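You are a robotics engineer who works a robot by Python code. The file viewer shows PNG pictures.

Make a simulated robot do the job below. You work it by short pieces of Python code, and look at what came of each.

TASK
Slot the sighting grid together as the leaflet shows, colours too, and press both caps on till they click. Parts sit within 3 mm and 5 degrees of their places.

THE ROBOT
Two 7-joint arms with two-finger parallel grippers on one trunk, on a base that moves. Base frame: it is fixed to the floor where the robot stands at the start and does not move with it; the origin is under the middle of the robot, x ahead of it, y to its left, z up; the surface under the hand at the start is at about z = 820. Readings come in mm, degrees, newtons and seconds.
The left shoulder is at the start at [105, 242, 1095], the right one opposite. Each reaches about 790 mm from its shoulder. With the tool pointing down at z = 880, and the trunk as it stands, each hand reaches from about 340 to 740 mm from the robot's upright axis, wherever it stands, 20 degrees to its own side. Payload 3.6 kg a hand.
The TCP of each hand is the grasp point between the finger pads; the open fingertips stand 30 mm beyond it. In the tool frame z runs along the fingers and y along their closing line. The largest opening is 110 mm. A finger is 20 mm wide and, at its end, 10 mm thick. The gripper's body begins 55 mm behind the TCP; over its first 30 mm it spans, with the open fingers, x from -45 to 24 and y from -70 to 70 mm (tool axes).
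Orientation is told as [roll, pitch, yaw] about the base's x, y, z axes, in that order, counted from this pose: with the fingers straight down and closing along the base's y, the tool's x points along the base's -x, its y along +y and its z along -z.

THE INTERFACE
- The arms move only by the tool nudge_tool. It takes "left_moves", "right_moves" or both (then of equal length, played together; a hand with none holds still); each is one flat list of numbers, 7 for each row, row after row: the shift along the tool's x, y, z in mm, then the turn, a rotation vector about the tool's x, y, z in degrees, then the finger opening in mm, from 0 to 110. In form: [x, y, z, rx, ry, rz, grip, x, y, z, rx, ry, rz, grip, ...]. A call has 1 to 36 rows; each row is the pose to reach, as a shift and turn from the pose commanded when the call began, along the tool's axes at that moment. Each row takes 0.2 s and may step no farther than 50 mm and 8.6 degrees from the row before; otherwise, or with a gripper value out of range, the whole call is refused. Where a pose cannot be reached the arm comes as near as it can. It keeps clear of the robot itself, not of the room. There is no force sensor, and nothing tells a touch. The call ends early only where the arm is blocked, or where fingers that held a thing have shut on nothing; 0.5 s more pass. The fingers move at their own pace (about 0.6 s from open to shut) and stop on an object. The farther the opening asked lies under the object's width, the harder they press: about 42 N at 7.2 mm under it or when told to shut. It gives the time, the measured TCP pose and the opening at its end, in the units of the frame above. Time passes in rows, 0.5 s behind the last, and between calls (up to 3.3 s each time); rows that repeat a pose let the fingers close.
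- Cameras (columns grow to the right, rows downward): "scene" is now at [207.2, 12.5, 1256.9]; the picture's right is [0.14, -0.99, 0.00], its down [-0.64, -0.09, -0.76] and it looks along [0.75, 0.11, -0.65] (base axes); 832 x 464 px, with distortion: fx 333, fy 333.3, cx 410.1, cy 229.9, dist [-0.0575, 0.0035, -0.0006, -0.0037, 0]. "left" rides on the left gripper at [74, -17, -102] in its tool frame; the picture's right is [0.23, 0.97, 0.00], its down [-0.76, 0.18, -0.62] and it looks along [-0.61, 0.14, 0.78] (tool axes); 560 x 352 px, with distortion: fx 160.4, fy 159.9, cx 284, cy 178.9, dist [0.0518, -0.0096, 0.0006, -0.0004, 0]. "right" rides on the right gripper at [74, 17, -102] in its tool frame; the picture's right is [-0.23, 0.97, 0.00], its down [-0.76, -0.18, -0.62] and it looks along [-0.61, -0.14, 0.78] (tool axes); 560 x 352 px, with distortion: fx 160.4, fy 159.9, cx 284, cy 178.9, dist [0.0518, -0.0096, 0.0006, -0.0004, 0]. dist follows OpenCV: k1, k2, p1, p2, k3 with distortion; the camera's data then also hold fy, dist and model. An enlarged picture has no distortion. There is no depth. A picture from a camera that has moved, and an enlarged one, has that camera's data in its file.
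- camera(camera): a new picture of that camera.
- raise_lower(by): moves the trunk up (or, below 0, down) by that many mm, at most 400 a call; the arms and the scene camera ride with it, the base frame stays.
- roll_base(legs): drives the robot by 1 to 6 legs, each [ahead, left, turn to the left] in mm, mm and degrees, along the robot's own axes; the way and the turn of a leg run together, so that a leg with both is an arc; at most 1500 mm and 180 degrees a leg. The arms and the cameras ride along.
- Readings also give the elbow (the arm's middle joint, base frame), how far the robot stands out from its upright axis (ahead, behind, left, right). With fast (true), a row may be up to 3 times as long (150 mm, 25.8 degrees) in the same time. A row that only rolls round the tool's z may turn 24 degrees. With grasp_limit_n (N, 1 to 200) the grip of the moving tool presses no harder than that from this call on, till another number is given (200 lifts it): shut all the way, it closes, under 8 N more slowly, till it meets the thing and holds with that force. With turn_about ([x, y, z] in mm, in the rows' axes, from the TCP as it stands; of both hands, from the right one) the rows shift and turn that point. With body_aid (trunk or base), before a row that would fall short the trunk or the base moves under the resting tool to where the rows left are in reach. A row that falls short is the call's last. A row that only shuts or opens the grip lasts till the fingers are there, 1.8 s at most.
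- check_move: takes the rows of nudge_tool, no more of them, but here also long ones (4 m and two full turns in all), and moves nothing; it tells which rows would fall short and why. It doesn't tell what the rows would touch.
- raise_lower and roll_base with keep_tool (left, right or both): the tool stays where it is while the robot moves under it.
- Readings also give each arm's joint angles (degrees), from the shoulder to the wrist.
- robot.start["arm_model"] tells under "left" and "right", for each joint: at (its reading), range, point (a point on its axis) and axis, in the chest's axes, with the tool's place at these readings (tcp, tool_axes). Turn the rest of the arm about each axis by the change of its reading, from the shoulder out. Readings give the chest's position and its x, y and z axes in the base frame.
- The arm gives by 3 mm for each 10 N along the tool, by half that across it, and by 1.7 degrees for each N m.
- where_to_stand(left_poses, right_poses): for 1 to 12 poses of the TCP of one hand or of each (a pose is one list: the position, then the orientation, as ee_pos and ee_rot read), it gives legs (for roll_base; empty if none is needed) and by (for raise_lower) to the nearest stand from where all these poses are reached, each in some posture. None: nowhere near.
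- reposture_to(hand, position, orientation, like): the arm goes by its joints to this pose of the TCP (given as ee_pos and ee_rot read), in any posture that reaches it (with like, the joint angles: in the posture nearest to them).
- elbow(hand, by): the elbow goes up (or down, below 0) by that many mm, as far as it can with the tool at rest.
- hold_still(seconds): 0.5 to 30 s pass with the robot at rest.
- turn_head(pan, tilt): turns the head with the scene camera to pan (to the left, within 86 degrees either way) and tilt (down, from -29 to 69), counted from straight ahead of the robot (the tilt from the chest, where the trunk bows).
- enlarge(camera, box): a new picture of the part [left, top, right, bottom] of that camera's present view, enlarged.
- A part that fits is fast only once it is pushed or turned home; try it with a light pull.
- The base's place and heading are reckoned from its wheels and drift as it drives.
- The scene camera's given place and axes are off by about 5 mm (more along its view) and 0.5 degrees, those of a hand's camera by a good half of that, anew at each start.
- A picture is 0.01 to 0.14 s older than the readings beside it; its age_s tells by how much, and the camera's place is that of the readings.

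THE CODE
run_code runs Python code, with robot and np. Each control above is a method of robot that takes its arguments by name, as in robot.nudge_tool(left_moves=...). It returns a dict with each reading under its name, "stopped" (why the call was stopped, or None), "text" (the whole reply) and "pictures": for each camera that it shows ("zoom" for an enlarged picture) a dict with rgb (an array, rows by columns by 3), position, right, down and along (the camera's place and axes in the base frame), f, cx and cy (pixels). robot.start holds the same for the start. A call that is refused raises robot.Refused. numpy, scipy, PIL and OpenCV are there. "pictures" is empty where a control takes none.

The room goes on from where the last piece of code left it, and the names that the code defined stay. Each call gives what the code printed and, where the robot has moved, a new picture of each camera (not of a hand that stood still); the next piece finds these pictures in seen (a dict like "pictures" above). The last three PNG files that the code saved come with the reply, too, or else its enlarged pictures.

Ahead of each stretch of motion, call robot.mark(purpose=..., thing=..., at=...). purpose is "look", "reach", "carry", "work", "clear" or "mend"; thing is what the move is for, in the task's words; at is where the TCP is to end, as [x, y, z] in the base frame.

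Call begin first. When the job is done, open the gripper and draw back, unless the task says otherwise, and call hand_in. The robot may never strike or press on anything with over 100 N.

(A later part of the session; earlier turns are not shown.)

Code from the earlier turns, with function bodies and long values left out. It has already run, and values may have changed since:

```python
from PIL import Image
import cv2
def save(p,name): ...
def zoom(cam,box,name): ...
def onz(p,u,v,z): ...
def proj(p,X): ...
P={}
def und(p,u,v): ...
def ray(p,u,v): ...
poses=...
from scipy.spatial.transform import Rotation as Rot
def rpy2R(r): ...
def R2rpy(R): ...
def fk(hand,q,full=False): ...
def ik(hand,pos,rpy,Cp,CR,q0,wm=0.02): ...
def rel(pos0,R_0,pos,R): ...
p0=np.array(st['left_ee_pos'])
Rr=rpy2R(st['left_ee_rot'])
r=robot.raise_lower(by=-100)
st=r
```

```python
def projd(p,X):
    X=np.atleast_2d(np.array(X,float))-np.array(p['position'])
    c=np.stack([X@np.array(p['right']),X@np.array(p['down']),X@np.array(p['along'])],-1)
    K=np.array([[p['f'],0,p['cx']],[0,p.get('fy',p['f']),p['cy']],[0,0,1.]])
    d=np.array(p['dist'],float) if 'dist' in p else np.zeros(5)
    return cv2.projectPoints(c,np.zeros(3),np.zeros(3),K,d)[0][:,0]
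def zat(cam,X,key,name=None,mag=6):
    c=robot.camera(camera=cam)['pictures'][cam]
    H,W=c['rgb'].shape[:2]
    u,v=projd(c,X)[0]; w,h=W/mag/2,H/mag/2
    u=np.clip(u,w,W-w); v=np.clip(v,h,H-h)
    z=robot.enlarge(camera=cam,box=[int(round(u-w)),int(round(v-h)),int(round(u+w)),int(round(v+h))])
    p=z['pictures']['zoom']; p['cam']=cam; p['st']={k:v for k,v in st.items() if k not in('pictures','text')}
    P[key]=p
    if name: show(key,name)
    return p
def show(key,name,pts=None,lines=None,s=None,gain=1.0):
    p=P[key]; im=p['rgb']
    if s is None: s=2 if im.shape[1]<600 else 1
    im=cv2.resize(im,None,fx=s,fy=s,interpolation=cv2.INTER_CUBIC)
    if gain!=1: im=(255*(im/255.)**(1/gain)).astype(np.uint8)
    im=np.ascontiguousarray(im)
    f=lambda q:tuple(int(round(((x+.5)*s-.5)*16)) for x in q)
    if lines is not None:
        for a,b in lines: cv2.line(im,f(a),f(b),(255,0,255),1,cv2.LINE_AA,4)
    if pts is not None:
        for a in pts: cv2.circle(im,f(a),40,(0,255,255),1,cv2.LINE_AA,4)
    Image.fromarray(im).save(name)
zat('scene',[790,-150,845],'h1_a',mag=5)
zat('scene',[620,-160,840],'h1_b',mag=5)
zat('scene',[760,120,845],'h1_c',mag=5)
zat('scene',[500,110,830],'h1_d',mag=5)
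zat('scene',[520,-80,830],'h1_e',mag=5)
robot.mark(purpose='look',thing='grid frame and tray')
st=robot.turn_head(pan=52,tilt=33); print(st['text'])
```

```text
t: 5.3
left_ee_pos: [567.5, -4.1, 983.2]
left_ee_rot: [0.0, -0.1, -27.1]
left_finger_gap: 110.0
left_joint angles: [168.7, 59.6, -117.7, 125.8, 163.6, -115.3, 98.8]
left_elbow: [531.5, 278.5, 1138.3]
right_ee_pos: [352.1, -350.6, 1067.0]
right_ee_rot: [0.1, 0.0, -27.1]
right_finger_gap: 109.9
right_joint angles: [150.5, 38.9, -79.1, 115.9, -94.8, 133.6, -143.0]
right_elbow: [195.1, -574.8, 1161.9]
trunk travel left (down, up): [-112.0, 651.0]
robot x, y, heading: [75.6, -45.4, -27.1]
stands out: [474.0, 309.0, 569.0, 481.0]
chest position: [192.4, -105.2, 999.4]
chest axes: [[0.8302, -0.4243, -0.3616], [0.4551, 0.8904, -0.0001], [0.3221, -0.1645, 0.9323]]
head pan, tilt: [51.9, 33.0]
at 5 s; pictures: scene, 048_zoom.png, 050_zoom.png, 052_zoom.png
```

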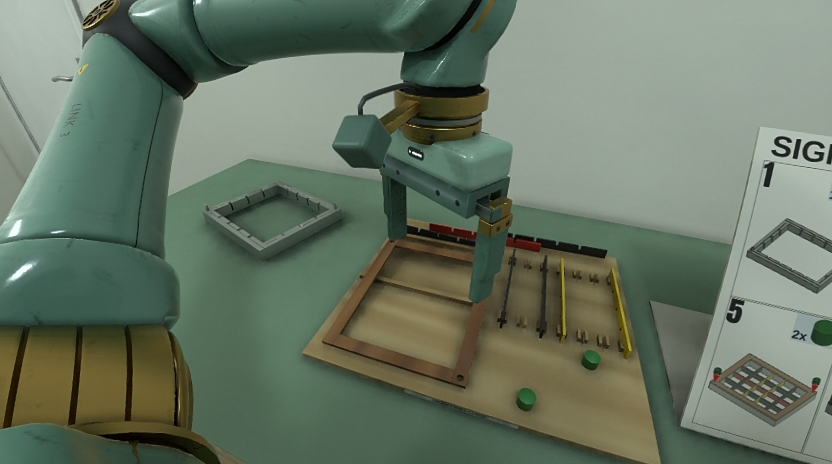

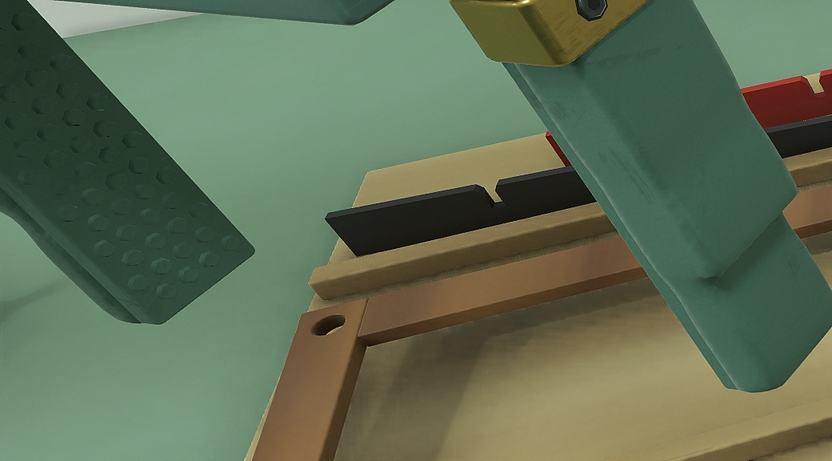

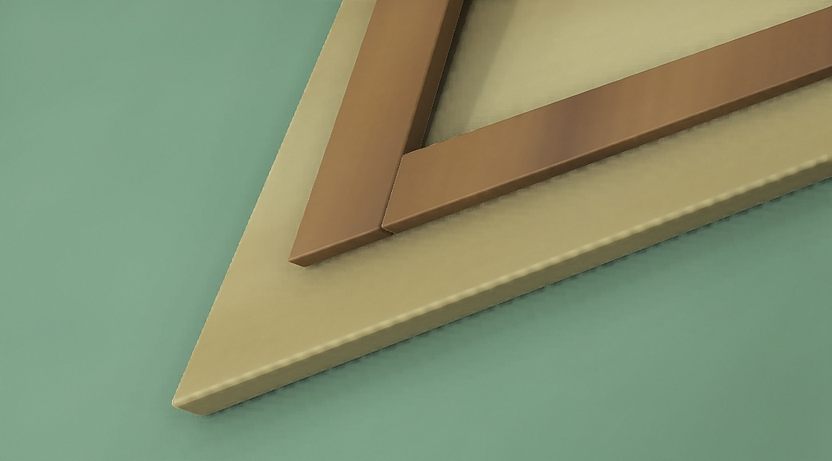

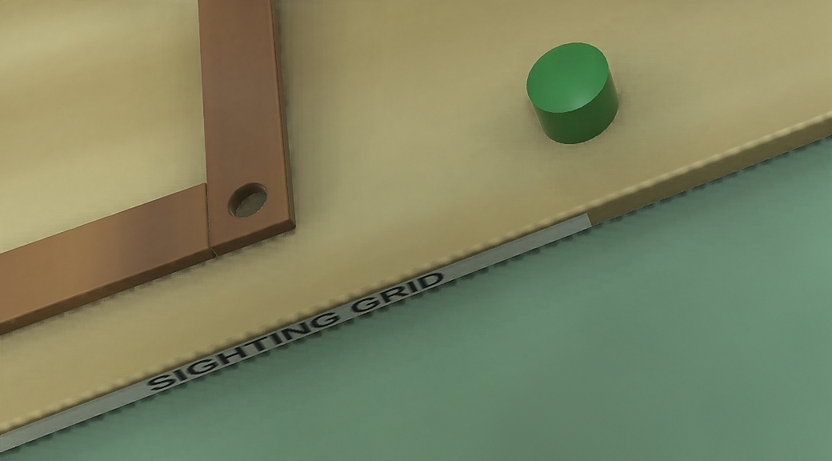

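```python
zat('scene',[680,470,840],'f2_a','a.png',mag=7)
zat('scene',[740,340,840],'f2_b','b.png',mag=7)
zat('scene',[620,335,840],'f2_c','c.png',mag=7)
print(P['f2_a']['position'])
```

```text
[ 317.6  -88.2 1163.6]
at 5 s; pictures: a.png, b.png, c.png
```

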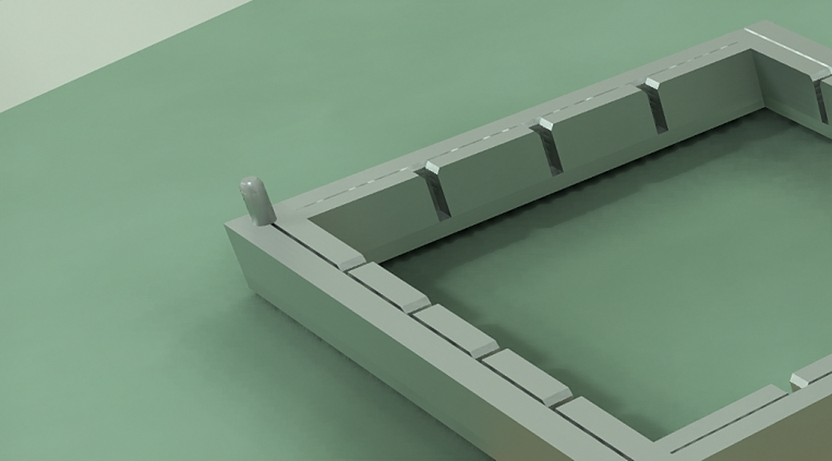

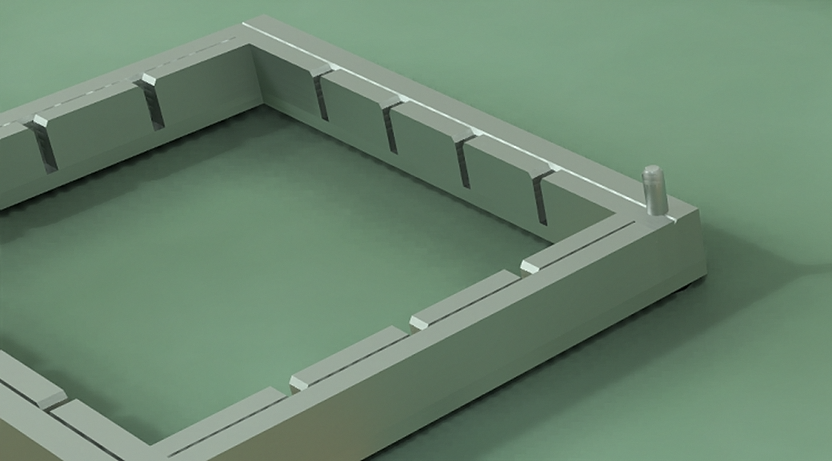

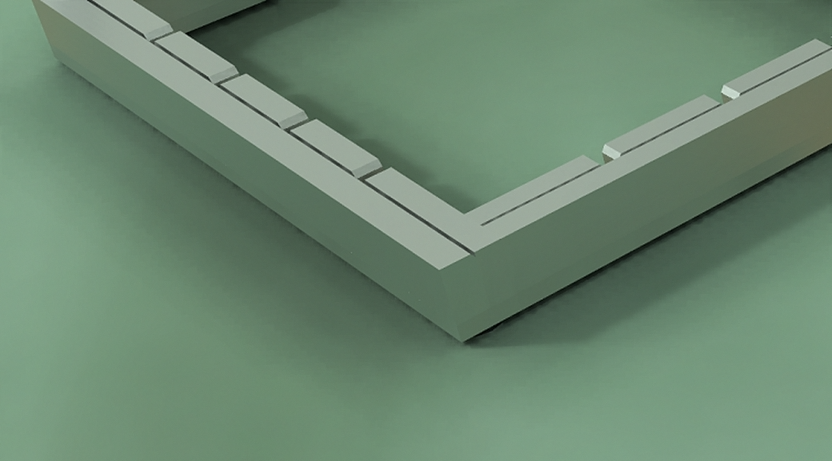

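```python
zat('scene',[770,90,845],'t2_a','a.png',mag=6)
zat('scene',[810,-120,845],'t2_b','b.png',mag=6)
zat('scene',[620,-140,840],'t2_c','c.png',mag=5)
```

```text
at 5 s; pictures: a.png, b.png, c.png
```

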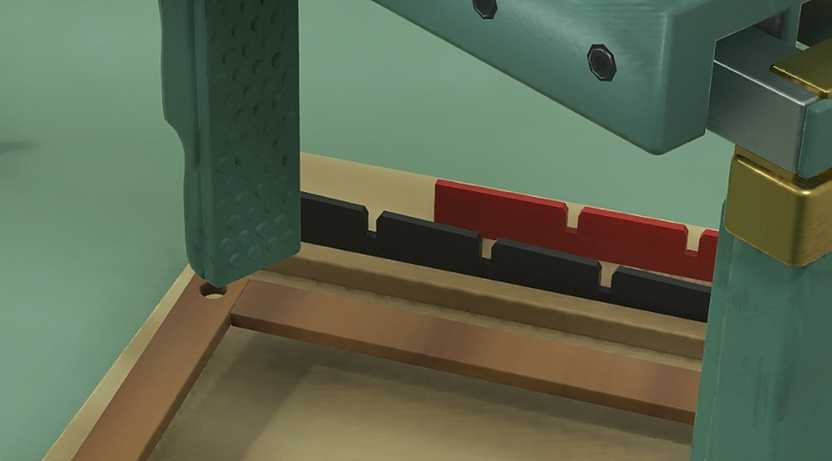

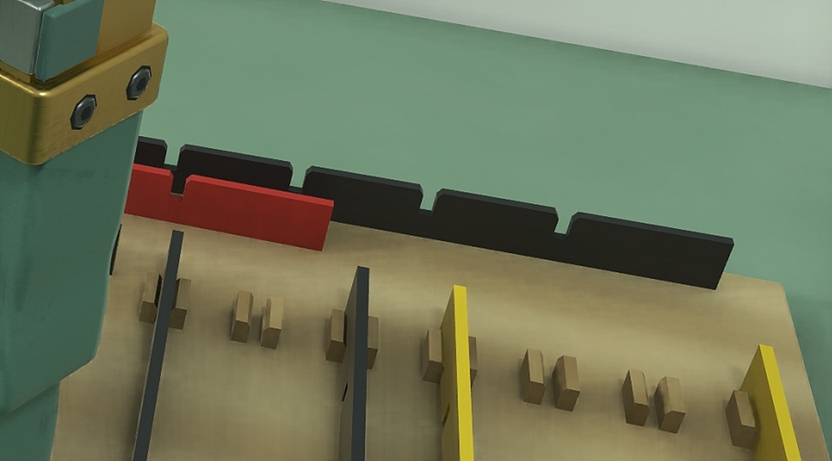

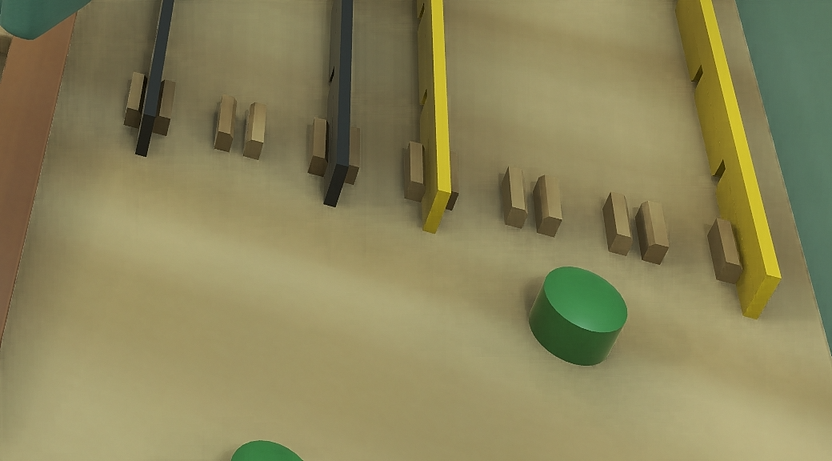

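```python
zat('left',[505,125,832],'l2_a','a.png',mag=5)
zat('left',[522,-80,836],'l2_b','b.png',mag=5)
zat('left',[690,330,840],'l2_c','c.png',mag=2.8)
```

```text
at 5 s; pictures: a.png, b.png, c.png
```

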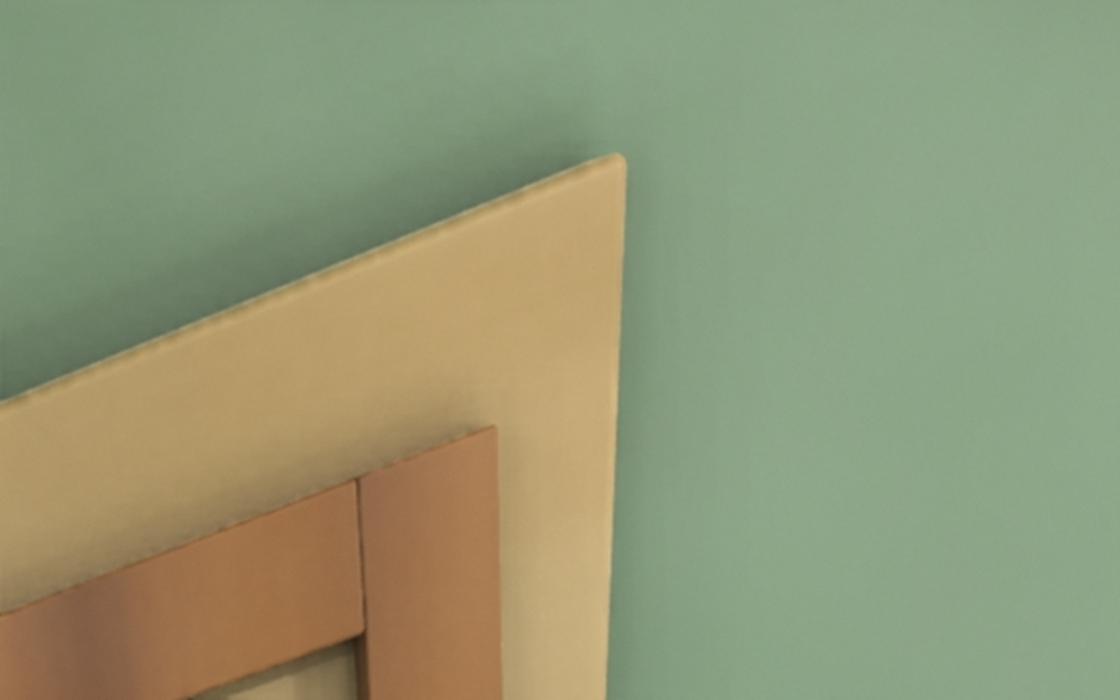

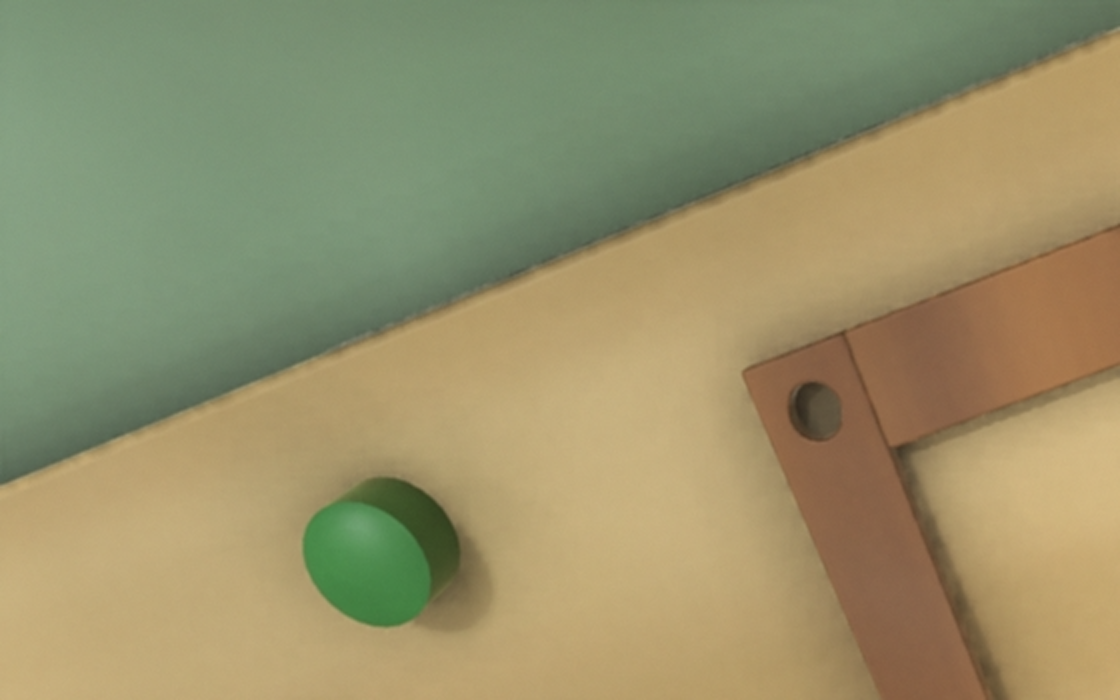

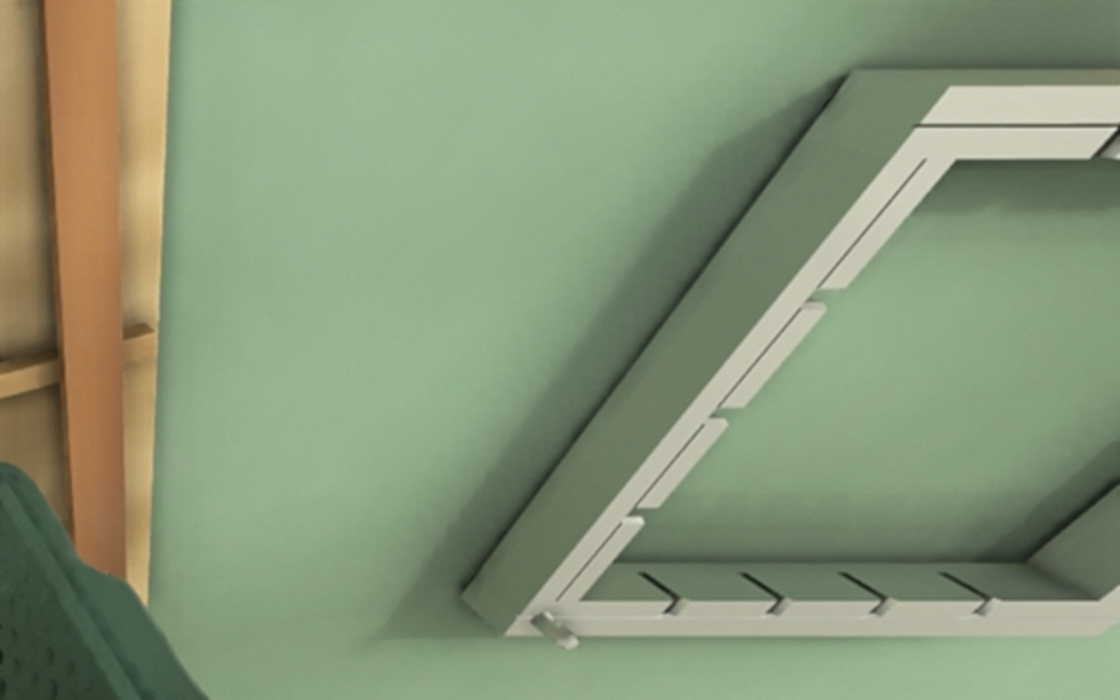

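```python
def tool(s=None,h='left'):
    s=s or st
    return np.array(s[h+'_ee_pos'],float),rpy2R(s[h+'_ee_rot'])
tp,tR=tool()
zat('left',tp+tR@[0,55,25],'l2_d','a.png',mag=5)
zat('scene',[540,-50,836],'t2_d','b.png',mag=3.5)
zat('scene',[505,125,832],'t2_e','c.png',mag=5)
```

```text
at 5 s; pictures: a.png, b.png, c.png
```

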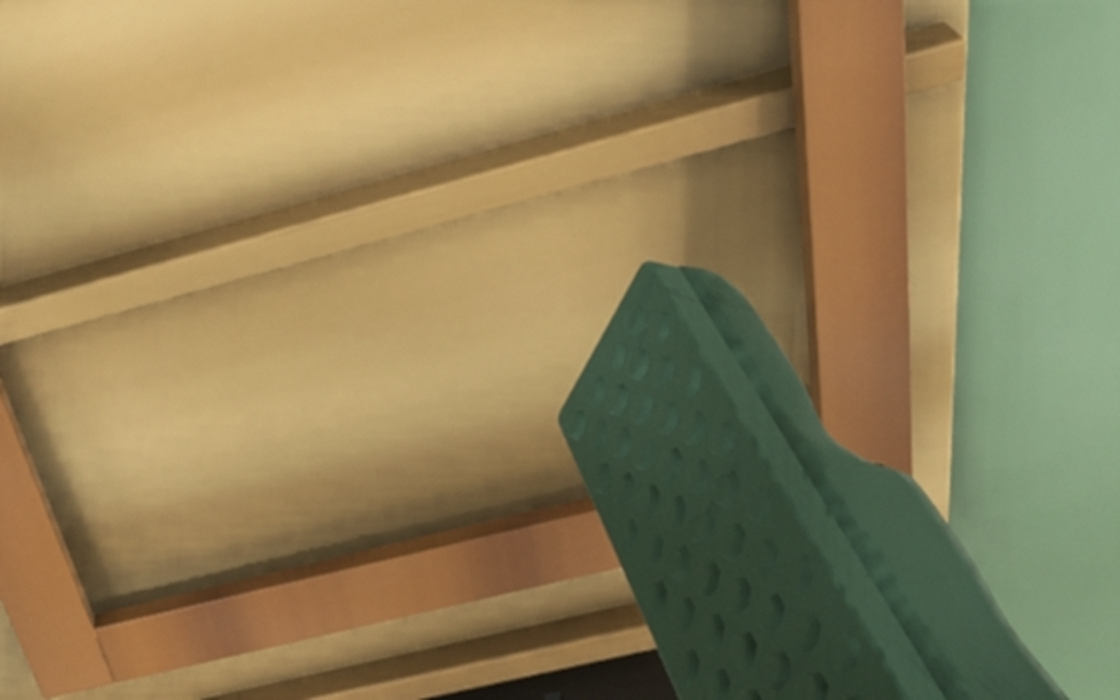

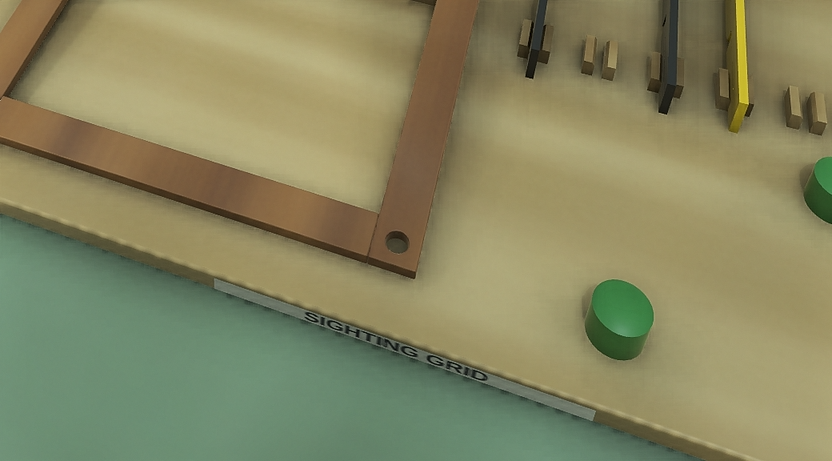

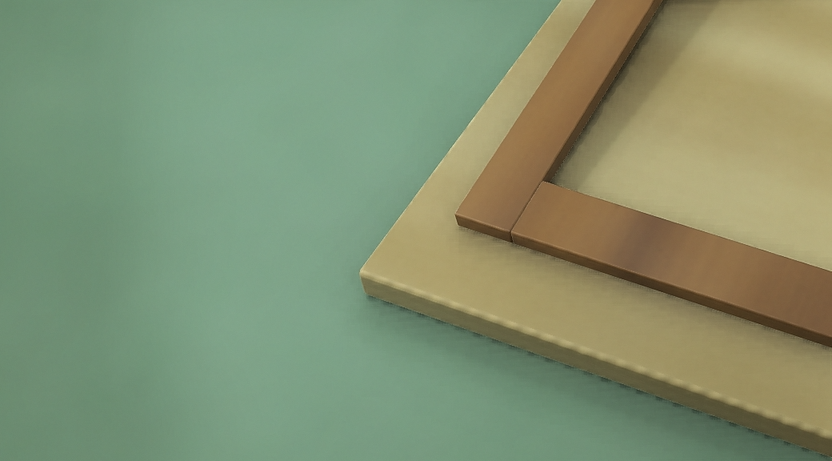

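```python
for k in ['fr_a','fr_b','long','long2','cross','cov','caps0']: P[k]['cam']='scene'; P[k]['st']={'t':0.0}
for k in ['R_fr','R_tray']: P[k]['cam']='right'; P[k]['st']={'t':0.0}
PR={} # name:(init,sigma)
def addp(n,v,s): PR[n]=(np.atleast_1d(np.array(v,float)),np.ones(np.size(v))*np.array(s,float))
addp('scene',[0]*7,[4,4,7,.5,.5,.5,.003]); addp('left',[0]*7,[2.5,2.5,4,.3,.3,.3,.003]); addp('right',[0]*7,[2.5,2.5,4,.3,.3,.3,.003])
addp('odo',[0,0,0],[3,3,.5])
addp('F',[714,402,77],50); addp('Fd',[212,176,24,17],20); addp('zt',820,10); addp('ztray',828,10)
addp('K',[620,40,842,0,-3.5,5],50); addp('Kd',[212,176,17,8.5],10)
addp('Sd',[192,156,4,18],10); addp('caph',14,5); addp('tip',[10,30],[.7,.7])
for n,v in dict(b1=[771,57,91.5],red=[801,4,95],b2=[828,-99,96],c1=[700,-61,5],c2=[704,-110,5],c3=[707,-134,5],c4=[713,-208,5]).items(): addp(n,v,50)
addp('cap1',[530,-120],50); addp('cap2',[590,-180],50)
def rz(a): return Rot.from_euler('z',a,degrees=True).as_matrix()
SG=dict(A=(1,1),B=(-1,1),C=(-1,-1),D=(1,-1))
def Fpt(x,l,F='F'): return np.r_[x[F][:2],x['zt'][0]+x['Fd'][2]]+rz(x[F][2])@np.array(l,float)
def fc(n,F='F'):
    a,b=SG[n[0]]
    def f(x,p):
        L,W,H,w=x['Fd']; i=w if 'i' in n else 0
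        return Fpt(x,[a*(L/2-i),b*(W/2-i),-H if 'b' in n else 0],F)
    return f
def kc(n,K='K'):
    a,b={'1':(-1,1),'2':(-1,-1),'3':(1,-1),'4':(1,1)}[n[0]]
    def f(x,p):
        L,W,w,h=x['Kd']; i=w if 'i' in n else h if 'h' in n else 0
        return x[K][:3]+Rot.from_euler('xyz',x[K][3:],degrees=True).apply([a*(L/2-i),b*(W/2-i),0])
    return f
def sc(n,a,b,c):
    def f(x,p):
        L=x['Sd'][1 if n[0]=='c' else 0]
        return np.r_[x[n][:2],x['ztray'][0]]+rz(x[n][2])@np.array([a*L/2,b*x['Sd'][2]/2,c*x['Sd'][3]])
    return f
def cp_(n): return lambda x,p: np.r_[x[n],x['ztray'][0]+x['caph'][0]]
def nk(cam,p): return 'n_%s_%.1f'%(cam,p['st']['t'])
def toolx(x,p,h='left'):
    tp,tR=tool(p['st'],h); n=x.get(nk(h,p),np.zeros(6))
    return tp+n[:3],Rot.from_rotvec(np.radians(n[3:])).as_matrix()@tR
def tipc(a,b):
    def f(x,p):
        tp,tR=toolx(x,p); return tp+tR@np.array([a*x['tip'][0],b*p['st']['left_finger_gap']/2,x['tip'][1]])
    return f
def camx(x,p):
    cam=p['cam']; e=x[cam]
    R=np.stack([p['right'],p['down'],p['along']],1); U,_,V=np.linalg.svd(R); R=U@V
    o=np.array(p['position'])+R@e[:3]; R=R@Rot.from_rotvec(np.radians(e[3:6])).as_matrix()
    n=x.get(nk(cam,p),np.zeros(6)); Rn=Rot.from_rotvec(np.radians(n[3:])).as_matrix()
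    if cam!='scene' and cam+'_ee_pos' in p['st']:
        c=np.array(p['st'][cam+'_ee_pos']); o=c+Rn@(o-c)
    o=o+n[:3]; R=Rn@R
    if p['st']['t']==0:
        Q=rz(x['odo'][2]); o=Q@o+np.r_[x['odo'][:2],0]; R=Q@R
    return o,R,p['f']*(1+e[6])
def prx(x,p,X,c=None):
    o,R,f=c or camx(x,p); q=(np.atleast_2d(X)-o)@R
    return np.stack([p['cx']+f*q[:,0]/q[:,2],p['cy']+f*q[:,1]/q[:,2]],-1)
OB=[]
def ob(key,items,s=None,sig=1.2):
    if s is None: s=1 if P[key]['cam']=='scene' else 2
    for f,u,v in items: OB.append((key,f,(u+.5)/s-.5,(v+.5)/s-.5,sig))
    p=P[key]
    for c in {p['cam'],'left'}:
        if nk(c,p) not in PR and not (c=='left' and p['st']['t']==0): addp(nk(c,p),[0]*6,[.4,.4,.4,.08,.08,.08] if c!='scene' else [.3,.3,.3,.05,.05,.05])
X={}
def solve(verbose=True):
    global X
    names=list(PR); idx={}; i=0
    for n in names: idx[n]=slice(i,i+len(PR[n][0])); i+=len(PR[n][0])
    v0=np.concatenate([PR[n][0] for n in names]); sg=np.concatenate([PR[n][1] for n in names])
    vi=np.concatenate([X.get(n,PR[n][0]) for n in names])
    class Rec(dict):
        def __getitem__(s,k): s.used.add(k); return dict.__getitem__(s,k)
        def get(s,k,d=None):
            if k in s: s.used.add(k)
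            return dict.get(s,k,d)
    un=lambda v:{n:v[idx[n]] for n in names}
    dep={n:[] for n in names}
    for j,(k,f,u,w,s) in enumerate(OB):
        x=Rec(un(vi)); x.used=set(); prx(x,P[k],f(x,P[k]))
        for n in x.used: dep[n].append(j)
    def ro(v,js):
        x=un(v); cc={}; out=[]
        for j in js:
            k,f,u,w,s=OB[j]
            if k not in cc: cc[k]=camx(x,P[k])
            out.append((prx(x,P[k],f(x,P[k]),cc[k])[0]-[u,w])/s)
        return np.array(out).reshape(-1,2)
    v=vi.copy(); allj=range(len(OB))
    for it in range(6):
        r=ro(v,allj); J=np.zeros((len(OB),2,len(v)))
        for n in names:
            if not dep[n]: continue
            for c in range(idx[n].start,idx[n].stop):
                d=v.copy(); d[c]+=1e-4; J[dep[n],:,c]=(ro(d,dep[n])-r[dep[n]])/1e-4
        w=1/np.sqrt(np.maximum(1,np.linalg.norm(r,axis=1)/2)) if it>0 else np.ones(len(r))
        A=np.r_[(J*w[:,None,None]).reshape(-1,len(v)),np.diag(1/sg)]; b=np.r_[(r*w[:,None]).ravel(),(v-v0)/sg]
        H=A.T@A; dv=np.linalg.solve(H,-A.T@b); v+=dv
        if np.abs(dv).max()<0.02: break
    X=un(v); sd=un(np.sqrt(np.diag(np.linalg.inv(H)))); r=ro(v,allj)
    globals()['SD']=sd
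    print('rms',np.sqrt((r**2).mean()).round(2))
    for j in np.where(np.linalg.norm(r,axis=1)>2.5)[0]: print('  out',j,OB[j][0],OB[j][2:4],r[j])
    for n in (names if verbose is True else verbose or []): print(n,X[n],'+-',sd[n])
F_=lambda s,F='F':[(fc(a,F),float(u),float(v)) for a,u,v in [t.split() for t in s.split(',')]]
K_=lambda s,K='K':[(kc(a,K),float(u),float(v)) for a,u,v in [t.split() for t in s.split(',')]]
ob('fr_a',F_('A 89 180,B 698 366,Ab 127 240,Bb 720 424,Ai 178 160,Bi 690 311'))
ob('fr_b',F_('D 168 51,C 713 181,Cb 722 241,Di 173 84,Ci 638 197,Dib 192 139'))
ob('R_fr',F_('B 193 84,A 491 86,C 60 274,Bb 168 71,Bi 199 105,Ai 447 107,Di 296 260,Ci 86 260'),s=1)
ob('f2_a',F_('A 223 224,Ab 253 291,Ai 307 219,D 766 19,Di 751 49,Dib 765 107,Bi 654 441'))
ob('f2_b',F_('D 265 14,Di 250 44,Dib 264 103,C 698 208,Cb 707 274,Ci 616 212,Bi 151 445'))
ob('f2_c',F_('B 441 269,Bb 464 342,Bi 464 214,Ab 58 61'))
ob('l2_c',F_('B 950 87,Bb 851 70,Bi 955 159,C 503 636,Cb 462 595,Ci 579 601,D 1103 635,Di 1099 599,Dib 1027 562'))
ob('long',K_('4 48 291,3 611 309,4h 69 308')); ob('cov',K_('1 103 352,2 718 378,2h 688 353,1i 164 308,2i 657 329'))
ob('t2_d',K_('2 416 271,2h 397 242,2i 379 213')+[(cp_('cap1'),622,308)]); ob('t2_e',K_('1 455 214,1i 543 181'))
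ob('l2_a',K_('1 497 427,1i 364 632')); ob('l2_b',K_('2 743 373,2h 814 411,2i 891 447')+[(cp_('cap1'),367,564)]); ob('l2_d',K_('3i 96 628'))
ob('h1_c',K_('4 302 314,4h 328 325')); ob('h1_d',K_('1 289 261,1i 403 155')); ob('h1_e',K_('2 294 221,2h 247 200,2i 205 183')+[(cp_('cap1'),567,77)])
ob('caps0',[(cp_('cap1'),276,343),(cp_('cap2'),517,91)]); ob('t2_c',[(cp_('cap2'),586,300)])
ob('l2_d',[(tipc(1,1),646,258),(tipc(-1,1),557,417)],sig=2.5); ob('t2_a',[(tipc(1,1),220,290),(tipc(-1,1),301,252)],sig=3)
ob('long',[(sc('b1',1,-1,1),45,200),(sc('b1',-1,-1,1),629,240),(sc('b1',1,1,0),46,243),(sc('b1',-1,1,0),624,283),(sc('red',1,-1,1),213,171),(sc('red',-1,-1,1),787,188),(sc('red',-1,1,0),780,231)])
ob('long2',[(sc('b2',1,-1,1),106,157),(sc('b2',-1,-1,1),666,168),(sc('b2',-1,1,0),656,210)])
ob('t2_a',[(sc('red',1,-1,1),437,179)])
ob('t2_b',[(sc('red',-1,-1,1),334,201),(sc('red',-1,1,0),322,250),(sc('b2',-1,-1,1),734,239),(sc('b2',-1,1,0),716,289)])
ob('h1_c',[(sc('b1',1,-1,1),326,213),(sc('b1',1,1,0),356,256)])
for n,a,b,c,d,e,f in [('c1',(109,40),(165,366),(159,404),(178,231),(149,115),(141,155)),('c2',(252,44),(341,373),(331,411),(363,267),(342,165),(330,206)),('c3',(325,46),(429,377),(417,414),(460,286),(444,192),(429,232)),('c4',(544,53),(693,387),(677,424),(765,346),(773,277),(751,317))]:
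    ob('cross',[(sc(n,1,0,1),*a),(sc(n,-1,0,1),*b),(sc(n,-1,0,0),*c)]); ob('t2_b',[(sc(n,1,0,1),*d)]); ob('t2_c',[(sc(n,-1,0,1),*e),(sc(n,-1,0,0),*f)])
addp('n_scene_3.8',[0]*6,[1,1,1,.2,.2,.2])
solve()
```

```text
rms 0.64
  out 2 fr_a (127.0, 240.0) [-2.69 -0.63]
  out 8 fr_b (722.0, 241.0) [ 1.11 -2.45]
  out 72 h1_e (294.0, 221.0) [-4.16 -1.32]
scene [ 4.97  0.52  4.71 -0.02  0.11  0.26 -0.  ] +- [0.91 0.86 1.73 0.06 0.13 0.12 0.  ]
left [-3.98 -1.24 -0.54  0.16 -0.22  0.01  0.  ] +- [0.68 0.67 1.43 0.14 0.14 0.15 0.  ]
right [ 3.13 -0.56 -2.71  0.39 -0.01 -0.02  0.  ] +- [1.62 1.94 2.66 0.18 0.18 0.18 0.  ]
odo [ 1.6  -0.97 -0.31] +- [0.76 0.91 0.08]
F [721.04 389.31  76.27] +- [1.79 2.08 0.17]
Fd [211.16 175.39  21.99  15.88] +- [1.07 0.85 0.18 0.13]
zt [820.93] +- [1.75]
ztray [828.93] +- [1.85]
K [626.31  34.82 840.4   -0.03  -3.79   4.51] +- [1.26 0.67 1.63 0.15 0.16 0.16]
Kd [211.11 175.17  15.78   7.76] +- [1.19 0.82 0.12 0.14]
Sd [192.69 156.31   2.7   15.64] +- [1.07 0.91 0.39 0.21]
caph [13.14] +- [0.87]
tip [ 9.67 29.94] +- [0.27 0.67]
b1 [776.27  45.46  90.8 ] +- [2.09 0.93 0.25]
red [806.16  -7.51  94.48] +- [2.28 0.91 0.26]
b2 [ 831.33 -110.72   95.32] +- [2.5  1.1  0.31]
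c1 [704.08 -71.51   4.38] +- [1.82 0.79 0.19]
c2 [ 707.78 -120.29    4.49] +- [1.88 0.92 0.19]
c3 [ 709.65 -144.75    4.42] +- [1.91 1.01 0.19]
c4 [ 715.35 -217.84    4.44] +- [2.03 1.34 0.19]
cap1 [ 537.63 -121.89] +- [1.16 0.82]
cap2 [ 614.31 -183.62] +- [1.49 1.06]
n_scene_0.0 [ 0.02 -0.06  0.07 -0.01 -0.   -0.  ] +- [0.3  0.3  0.28 0.04 0.04 0.05]
n_right_0.0 [-0.01  0.08  0.01  0.    0.03  0.  ] +- [0.4  0.4  0.4  0.08 0.08 0.08]
n_left_5.3 [-0.01  0.01  0.01  0.    0.01 -0.  ] +- [0.39 0.39 0.4  0.08 0.08 0.08]
n_scene_5.3 [-0.04  0.02 -0.06  0.01  0.    0.01] +- [0.29 0.29 0.27 0.04 0.04 0.05]
n_left_3.8 [0. 0. 0. 0. 0. 0.] +- [0.4  0.4  0.4  0.08 0.08 0.08]
n_scene_3.8 [ 0.25 -0.11 -0.23 -0.08  0.06 -0.06] +- [0.8  0.9  0.73 0.12 0.1  0.08]
at 5 s; pictures: none, as the robot has not moved
```

```python
def onzx(key,u,v,z,s=None):
    p=P[key]
    if s is None: s=1 if p['cam']=='scene' else 2
    u=(u+.5)/s-.5; v=(v+.5)/s-.5
    o,R,f=camx(X,p); d=R@np.array([(u-p['cx'])/f,(v-p['cy'])/f,1]); return o+d*(z-o[2])/d[2]
print('batten',onzx('long',29,247,837),onzx('long',561,263,837),onzx('long',26,261,837),onzx('long',27,277,829),onzx('long',563,293,829))
CMD=list(tool())   # commanded pose, tracked
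GR=[110.]
def plan(wps,grip=None,vmax=42,wmax=7.5,blend=40,gwin=(0,1),rwin=(0,1),nmin=2):
    """wps: list of positions; last may be (pos,rpy)."""
    pos,rpy=wps[-1]; pts=[CMD[0]]+[np.array(w,float) for w in wps[:-1]]+[np.array(pos,float)]
    R1=CMD[1] if rpy is None else (rpy if np.ndim(rpy)==2 else rpy2R(rpy))
    d=[pts[0]]
    for i in range(1,len(pts)-1):
        a,b,c=pts[i-1:i+2]; la,lc=np.linalg.norm(a-b),np.linalg.norm(c-b)
        p=b+(a-b)/la*min(blend,la*.5); q=b+(c-b)/lc*min(blend,lc*.5)
        d+=[(1-t)**2*p+2*t*(1-t)*b+t*t*q for t in np.linspace(0,1,15)]
    d=np.array(d+[pts[-1]]); s=np.r_[0,np.cumsum(np.linalg.norm(np.diff(d,axis=0),axis=1))]; s=s/max(s[-1],1e-9)
    rv=Rot.from_matrix(CMD[1].T@R1).as_rotvec(); g1=GR[0] if grip is None else grip
    w=lambda u,win:np.clip((u-win[0])/(win[1]-win[0]),0,1)
    for n in range(nmin,37):
        t=np.linspace(0,1,n+1); u=(1-np.cos(np.pi*t))/2
        Q=np.stack([np.interp(u,s,d[:,k]) for k in range(3)],1); a=w(u,rwin)
        if np.linalg.norm(np.diff(Q,axis=0),axis=1).max()<=vmax and np.diff(a).max()*np.degrees(np.linalg.norm(rv))<=wmax: break
    rows=[]
    for q,ai,ui in zip(Q[1:],a[1:],u[1:]):
        rows+=list(CMD[1].T@(q-CMD[0]))+list(np.degrees(rv*ai))+[GR[0]+(g1-GR[0])*w(ui,gwin)]
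    return [float(v) for v in rows],pts[-1],R1,g1
def run(pl,extra=None):
    global st
    rows,p,R,g=pl
    if extra is not None: rows=rows+rows[-7:-1]+[float(extra)]; g=extra
    st=robot.nudge_tool(left_moves=rows)
    CMD[0],CMD[1]=p,R; GR[0]=g
    print('t',st['t'],'rows',len(rows)//7,'stopped',st['stopped'],'\n cmd',p,R2rpy(R),'\n got',st['left_ee_pos'],st['left_ee_rot'],'gap',st['left_finger_gap'],'\n q',st['left_joint angles'],'chest',st['chest position'],'elbow',st['left_elbow'])
    if st['stopped']: print(st['text'])
def grip(g): run(([0.]*6+[float(g)],CMD[0],CMD[1],g))
tgt=[X['b1'][0],X['b1'][1],892]
pl=plan([[750,40,940],(tgt,[0,0,X['b1'][2]-180])],grip=14,gwin=(0,.7))
c=robot.check_move(left_moves=pl[0]); print(c['text'])
if 'every row' in c['text']:
    robot.mark(purpose='reach',thing='black long strip',at=tgt); run(pl)
```

```text
batten [759.87 144.26 837.  ] [773.75 -29.6  837.  ] [752.23 143.69 837.  ] [754.03 144.23 829.  ] [768.27 -31.12 829.  ]
every row is in reach
t 8.6 rows 13 stopped None 
 cmd [776.27  45.46 892.  ] [  0.    0.  -89.2] 
 got [775.7, 45.6, 893.3] [-0.3, 0.1, -88.7] gap 14.0 
 q [124.7, 62.0, -92.2, 88.8, 139.8, -124.4, 9.0] chest [192.7, -105.3, 998.9] elbow [585.7, 260.8, 1030.9]
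at 9 s; pictures: scene, left
```

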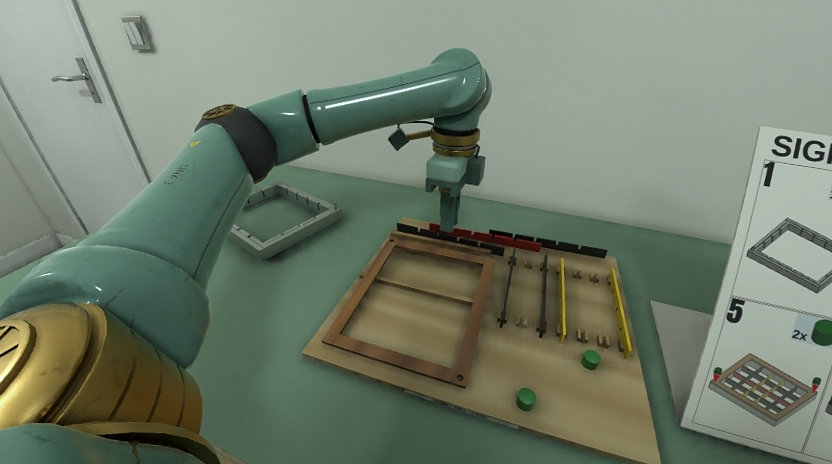

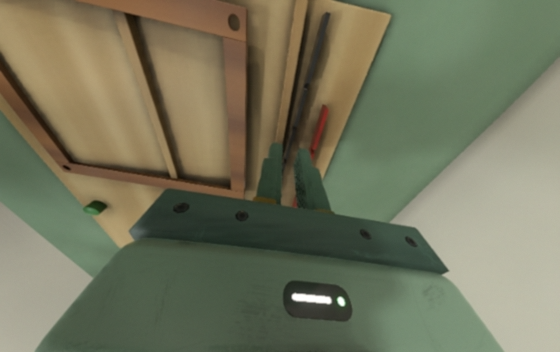

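```python
tp,tR=tool()
def ov(key,name,fs,gain=1.4,lines=None):
    p=P[key]; pts=[prx(X,p,f(X,p) if callable(f) else f)[0] for f in fs]
    L=None if lines is None else [prx(X,p,np.array([a(X,p) if callable(a) else a,b(X,p) if callable(b) else b])) for a,b in lines]
    show(key,name,pts=pts,gain=gain,lines=L)
    s=1 if p['cam']=='scene' else 2
    print(key,[tuple(int(v) for v in ((q+.5)*s-.5).round()) for q in pts])
zat('left',[770,120,842],'l3_a',mag=3.2)
zat('left',tp+tR@[0,0,30],'l3_b',mag=6)
zat('scene',[776,45,850],'s3_a',mag=6)
tips=[tipc(a,b) for a in(1,-1) for b in(1,-1)]
ov('l3_a','a.png',[kc('4'),kc('4h'),kc('4i'),sc('b1',1,0,1),sc('red',1,0,1)],gain=1.8)
ov('l3_b','b.png',tips,gain=1.8)
ov('s3_a','c.png',tips+[kc('4'),kc('3'),sc('b1',1,-1,1),sc('b1',-1,-1,1)])
```

```text
l3_a [(205, 63), (128, 151), (55, 234), (718, 85), (723, 677)]
l3_b [(736, 281), (557, 244), (670, 487), (504, 455)]
s3_a [(368, 169), (353, 193), (433, 183), (419, 207), (47, 258), (673, 387), (93, 169), (728, 317)]
at 9 s; pictures: a.png, b.png, c.png
```

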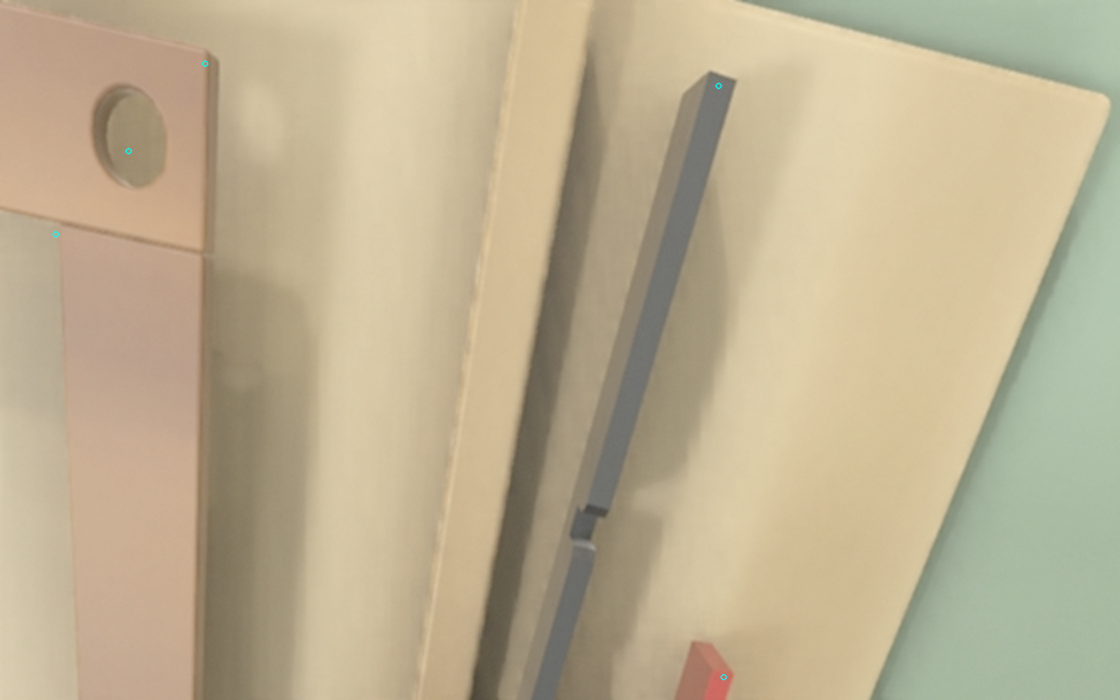

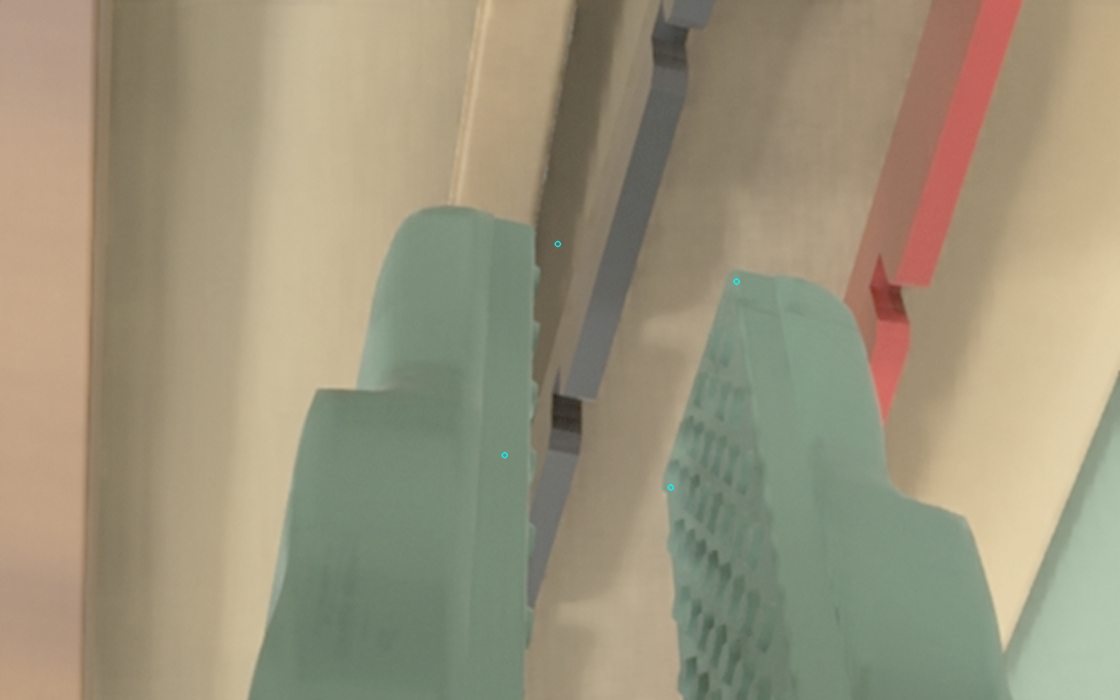

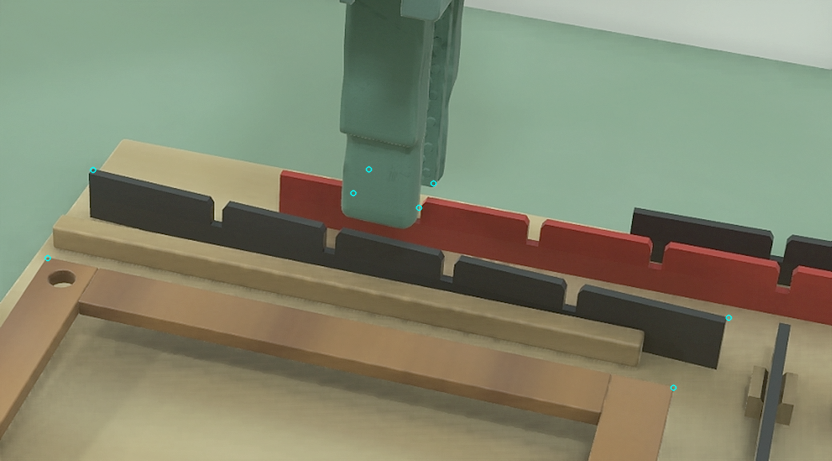

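```python
addp('tip',[10,30,0.7],[.7,.7,.7]); X.pop('tip')
def tipc(a,b):
    def f(x,p):
        tp,tR=toolx(x,p); return tp+tR@np.array([a*x['tip'][0],b*(p['st']['left_finger_gap']/2+x['tip'][2]),x['tip'][1]])
    return f
OB[:]=[o for o in OB if o[4]==1.2]
ob('l2_d',[(tipc(1,1),646,258),(tipc(-1,1),557,417)],sig=2.5); ob('t2_a',[(tipc(1,1),220,290),(tipc(-1,1),301,252)],sig=3)
ob('l3_a',K_('4 207 49,4h 129 135,4i 61 224')+[(sc('b1',1,1,1),710,70),(sc('b1',1,-1,1),738,79),(sc('b1',1,1,0),681,99),(sc('red',1,-1,1),734,673),(sc('red',1,1,0),692,640)])
ob('l3_b',[(tipc(1,1),732,268),(tipc(1,-1),534,224),(tipc(-1,1),662,484)],sig=2)
ob('s3_a',K_('4 48 259,3 672 386,4h 61 277')+[(sc('b1',1,-1,1),94,170),(sc('b1',-1,-1,1),727,316),(sc('b1',1,1,0),90,216),(sc('b1',-1,1,0),717,369),(sc('red',1,-1,1),282,170),(sc('b2',1,-1,1),635,207)])
ob('s3_a',[(tipc(-1,1),436,186),(tipc(-1,-1),420,211)],sig=2.5)
solve(['scene','left','F','Fd','zt','ztray','Sd','tip','b1','red','b2','K','Kd'])
for z in (836,837,838,839): print(z,onzx('l3_a',590,0,z),onzx('l3_a',473,660,z),onzx('s3_a',66,215,z),onzx('s3_a',645,331,z))
print(onzx('s3_a',55,247,X['ztray'][0]),[onzx('s3_a',53,226,X['ztray'][0]+h) for h in (7,8,9)])
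```

```text
rms 0.68
  out 2 fr_a (127.0, 240.0) [-2.73 -0.61]
  out 8 fr_b (722.0, 241.0) [ 1.11 -2.41]
  out 72 h1_e (294.0, 221.0) [-4.48 -1.48]
scene [ 4.68  0.04  5.17 -0.01  0.12  0.27  0.  ] +- [0.8  0.81 1.24 0.06 0.1  0.09 0.  ]
left [-2.88 -0.53  0.06  0.23 -0.22 -0.03 -0.  ] +- [0.35 0.56 0.83 0.13 0.11 0.12 0.  ]
F [721.86 389.87  76.26] +- [1.08 1.16 0.13]
Fd [211.15 175.39  21.99  15.88] +- [0.69 0.52 0.16 0.12]
zt [821.02] +- [1.12]
ztray [828.85] +- [0.88]
Sd [192.62 156.42   2.94  15.64] +- [0.48 0.47 0.21 0.17]
tip [10.04 30.    0.75] +- [0.16 0.67 0.18]
b1 [777.33  46.03  90.73] +- [0.52 0.43 0.18]
red [807.03  -6.98  94.54] +- [0.58 0.46 0.2 ]
b2 [ 832.22 -110.27   95.36] +- [0.81 0.61 0.24]
K [627.37  35.51 840.21  -0.02  -3.77   4.51] +- [0.42 0.35 0.84 0.13 0.13 0.12]
Kd [211.38 175.26  15.76   7.69] +- [0.5  0.43 0.09 0.11]
836 [761.69 145.53 836.  ] [766.88  79.93 836.  ] [762.58 144.37 836.  ] [776.11 -29.52 836.  ]
837 [761.64 145.36 837.  ] [766.8   80.17 837.  ] [761.23 143.64 837.  ] [774.72 -29.71 837.  ]
838 [761.59 145.19 838.  ] [766.72  80.41 838.  ] [759.88 142.92 838.  ] [773.32 -29.9  838.  ]
839 [761.55 145.01 839.  ] [766.64  80.65 839.  ] [758.52 142.19 839.  ] [771.93 -30.09 839.  ]
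[755.05 144.52 828.85] [array([755.76, 145.3 , 835.85]), array([754.43, 144.57, 836.85]), array([753.1 , 143.84, 837.85])]
at 9 s; pictures: none, as the robot has not moved
```

```python
def off():
    tp,tR=tool(); n=X.get('n_left_%.1f'%st['t'],np.zeros(6))
    return tp+n[:3]-CMD[0], Rot.from_rotvec(np.radians(n[3:])).as_matrix()@tR@CMD[1].T
def rebase(g=1.0):
    d,Rd=off(); CMD[0]=CMD[0]+g*d; CMD[1]=Rot.from_rotvec(g*Rot.from_matrix(Rd).as_rotvec()).as_matrix()@CMD[1]
rebase(0.8)
tgt=[X['b1'][0],X['b1'][1],867.8]
robot.mark(purpose='reach',thing='black long strip',at=tgt)
run(plan([(tgt,[0,0,X['b1'][2]-180])],vmax=12))
tp,tR=tool()
zat('left',tp+tR@[0,0,30],'l4_b',mag=6)
zat('scene',[776,45,850],'s4_a',mag=6)
ov('l4_b','b.png',tips,gain=1.8,lines=[(sc('b1',1,s,1),sc('b1',-1,s,1)) for s in(1,-1)])
ov('s4_a','c.png',tips+[kc('4'),kc('3'),sc('b1',1,-1,1),sc('b1',-1,-1,1)])
```

```text
t 9.8 rows 4 stopped None 
 cmd [777.33  46.03 867.8 ] [  0.     0.   -89.27] 
 got [777.0, 45.0, 867.0] [0.1, 0.0, -89.8] gap 14.0 
 q [120.7, 62.8, -91.1, 89.9, 135.2, -120.1, 5.5] chest [192.7, -105.3, 998.9] elbow [584.6, 261.7, 1019.2]
l4_b [(724, 268), (547, 230), (657, 479), (493, 447)]
s4_a [(370, 244), (354, 268), (435, 259), (420, 285), (50, 258), (675, 387), (96, 169), (731, 317)]
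at 10 s; pictures: scene, left, b.png, c.png
```

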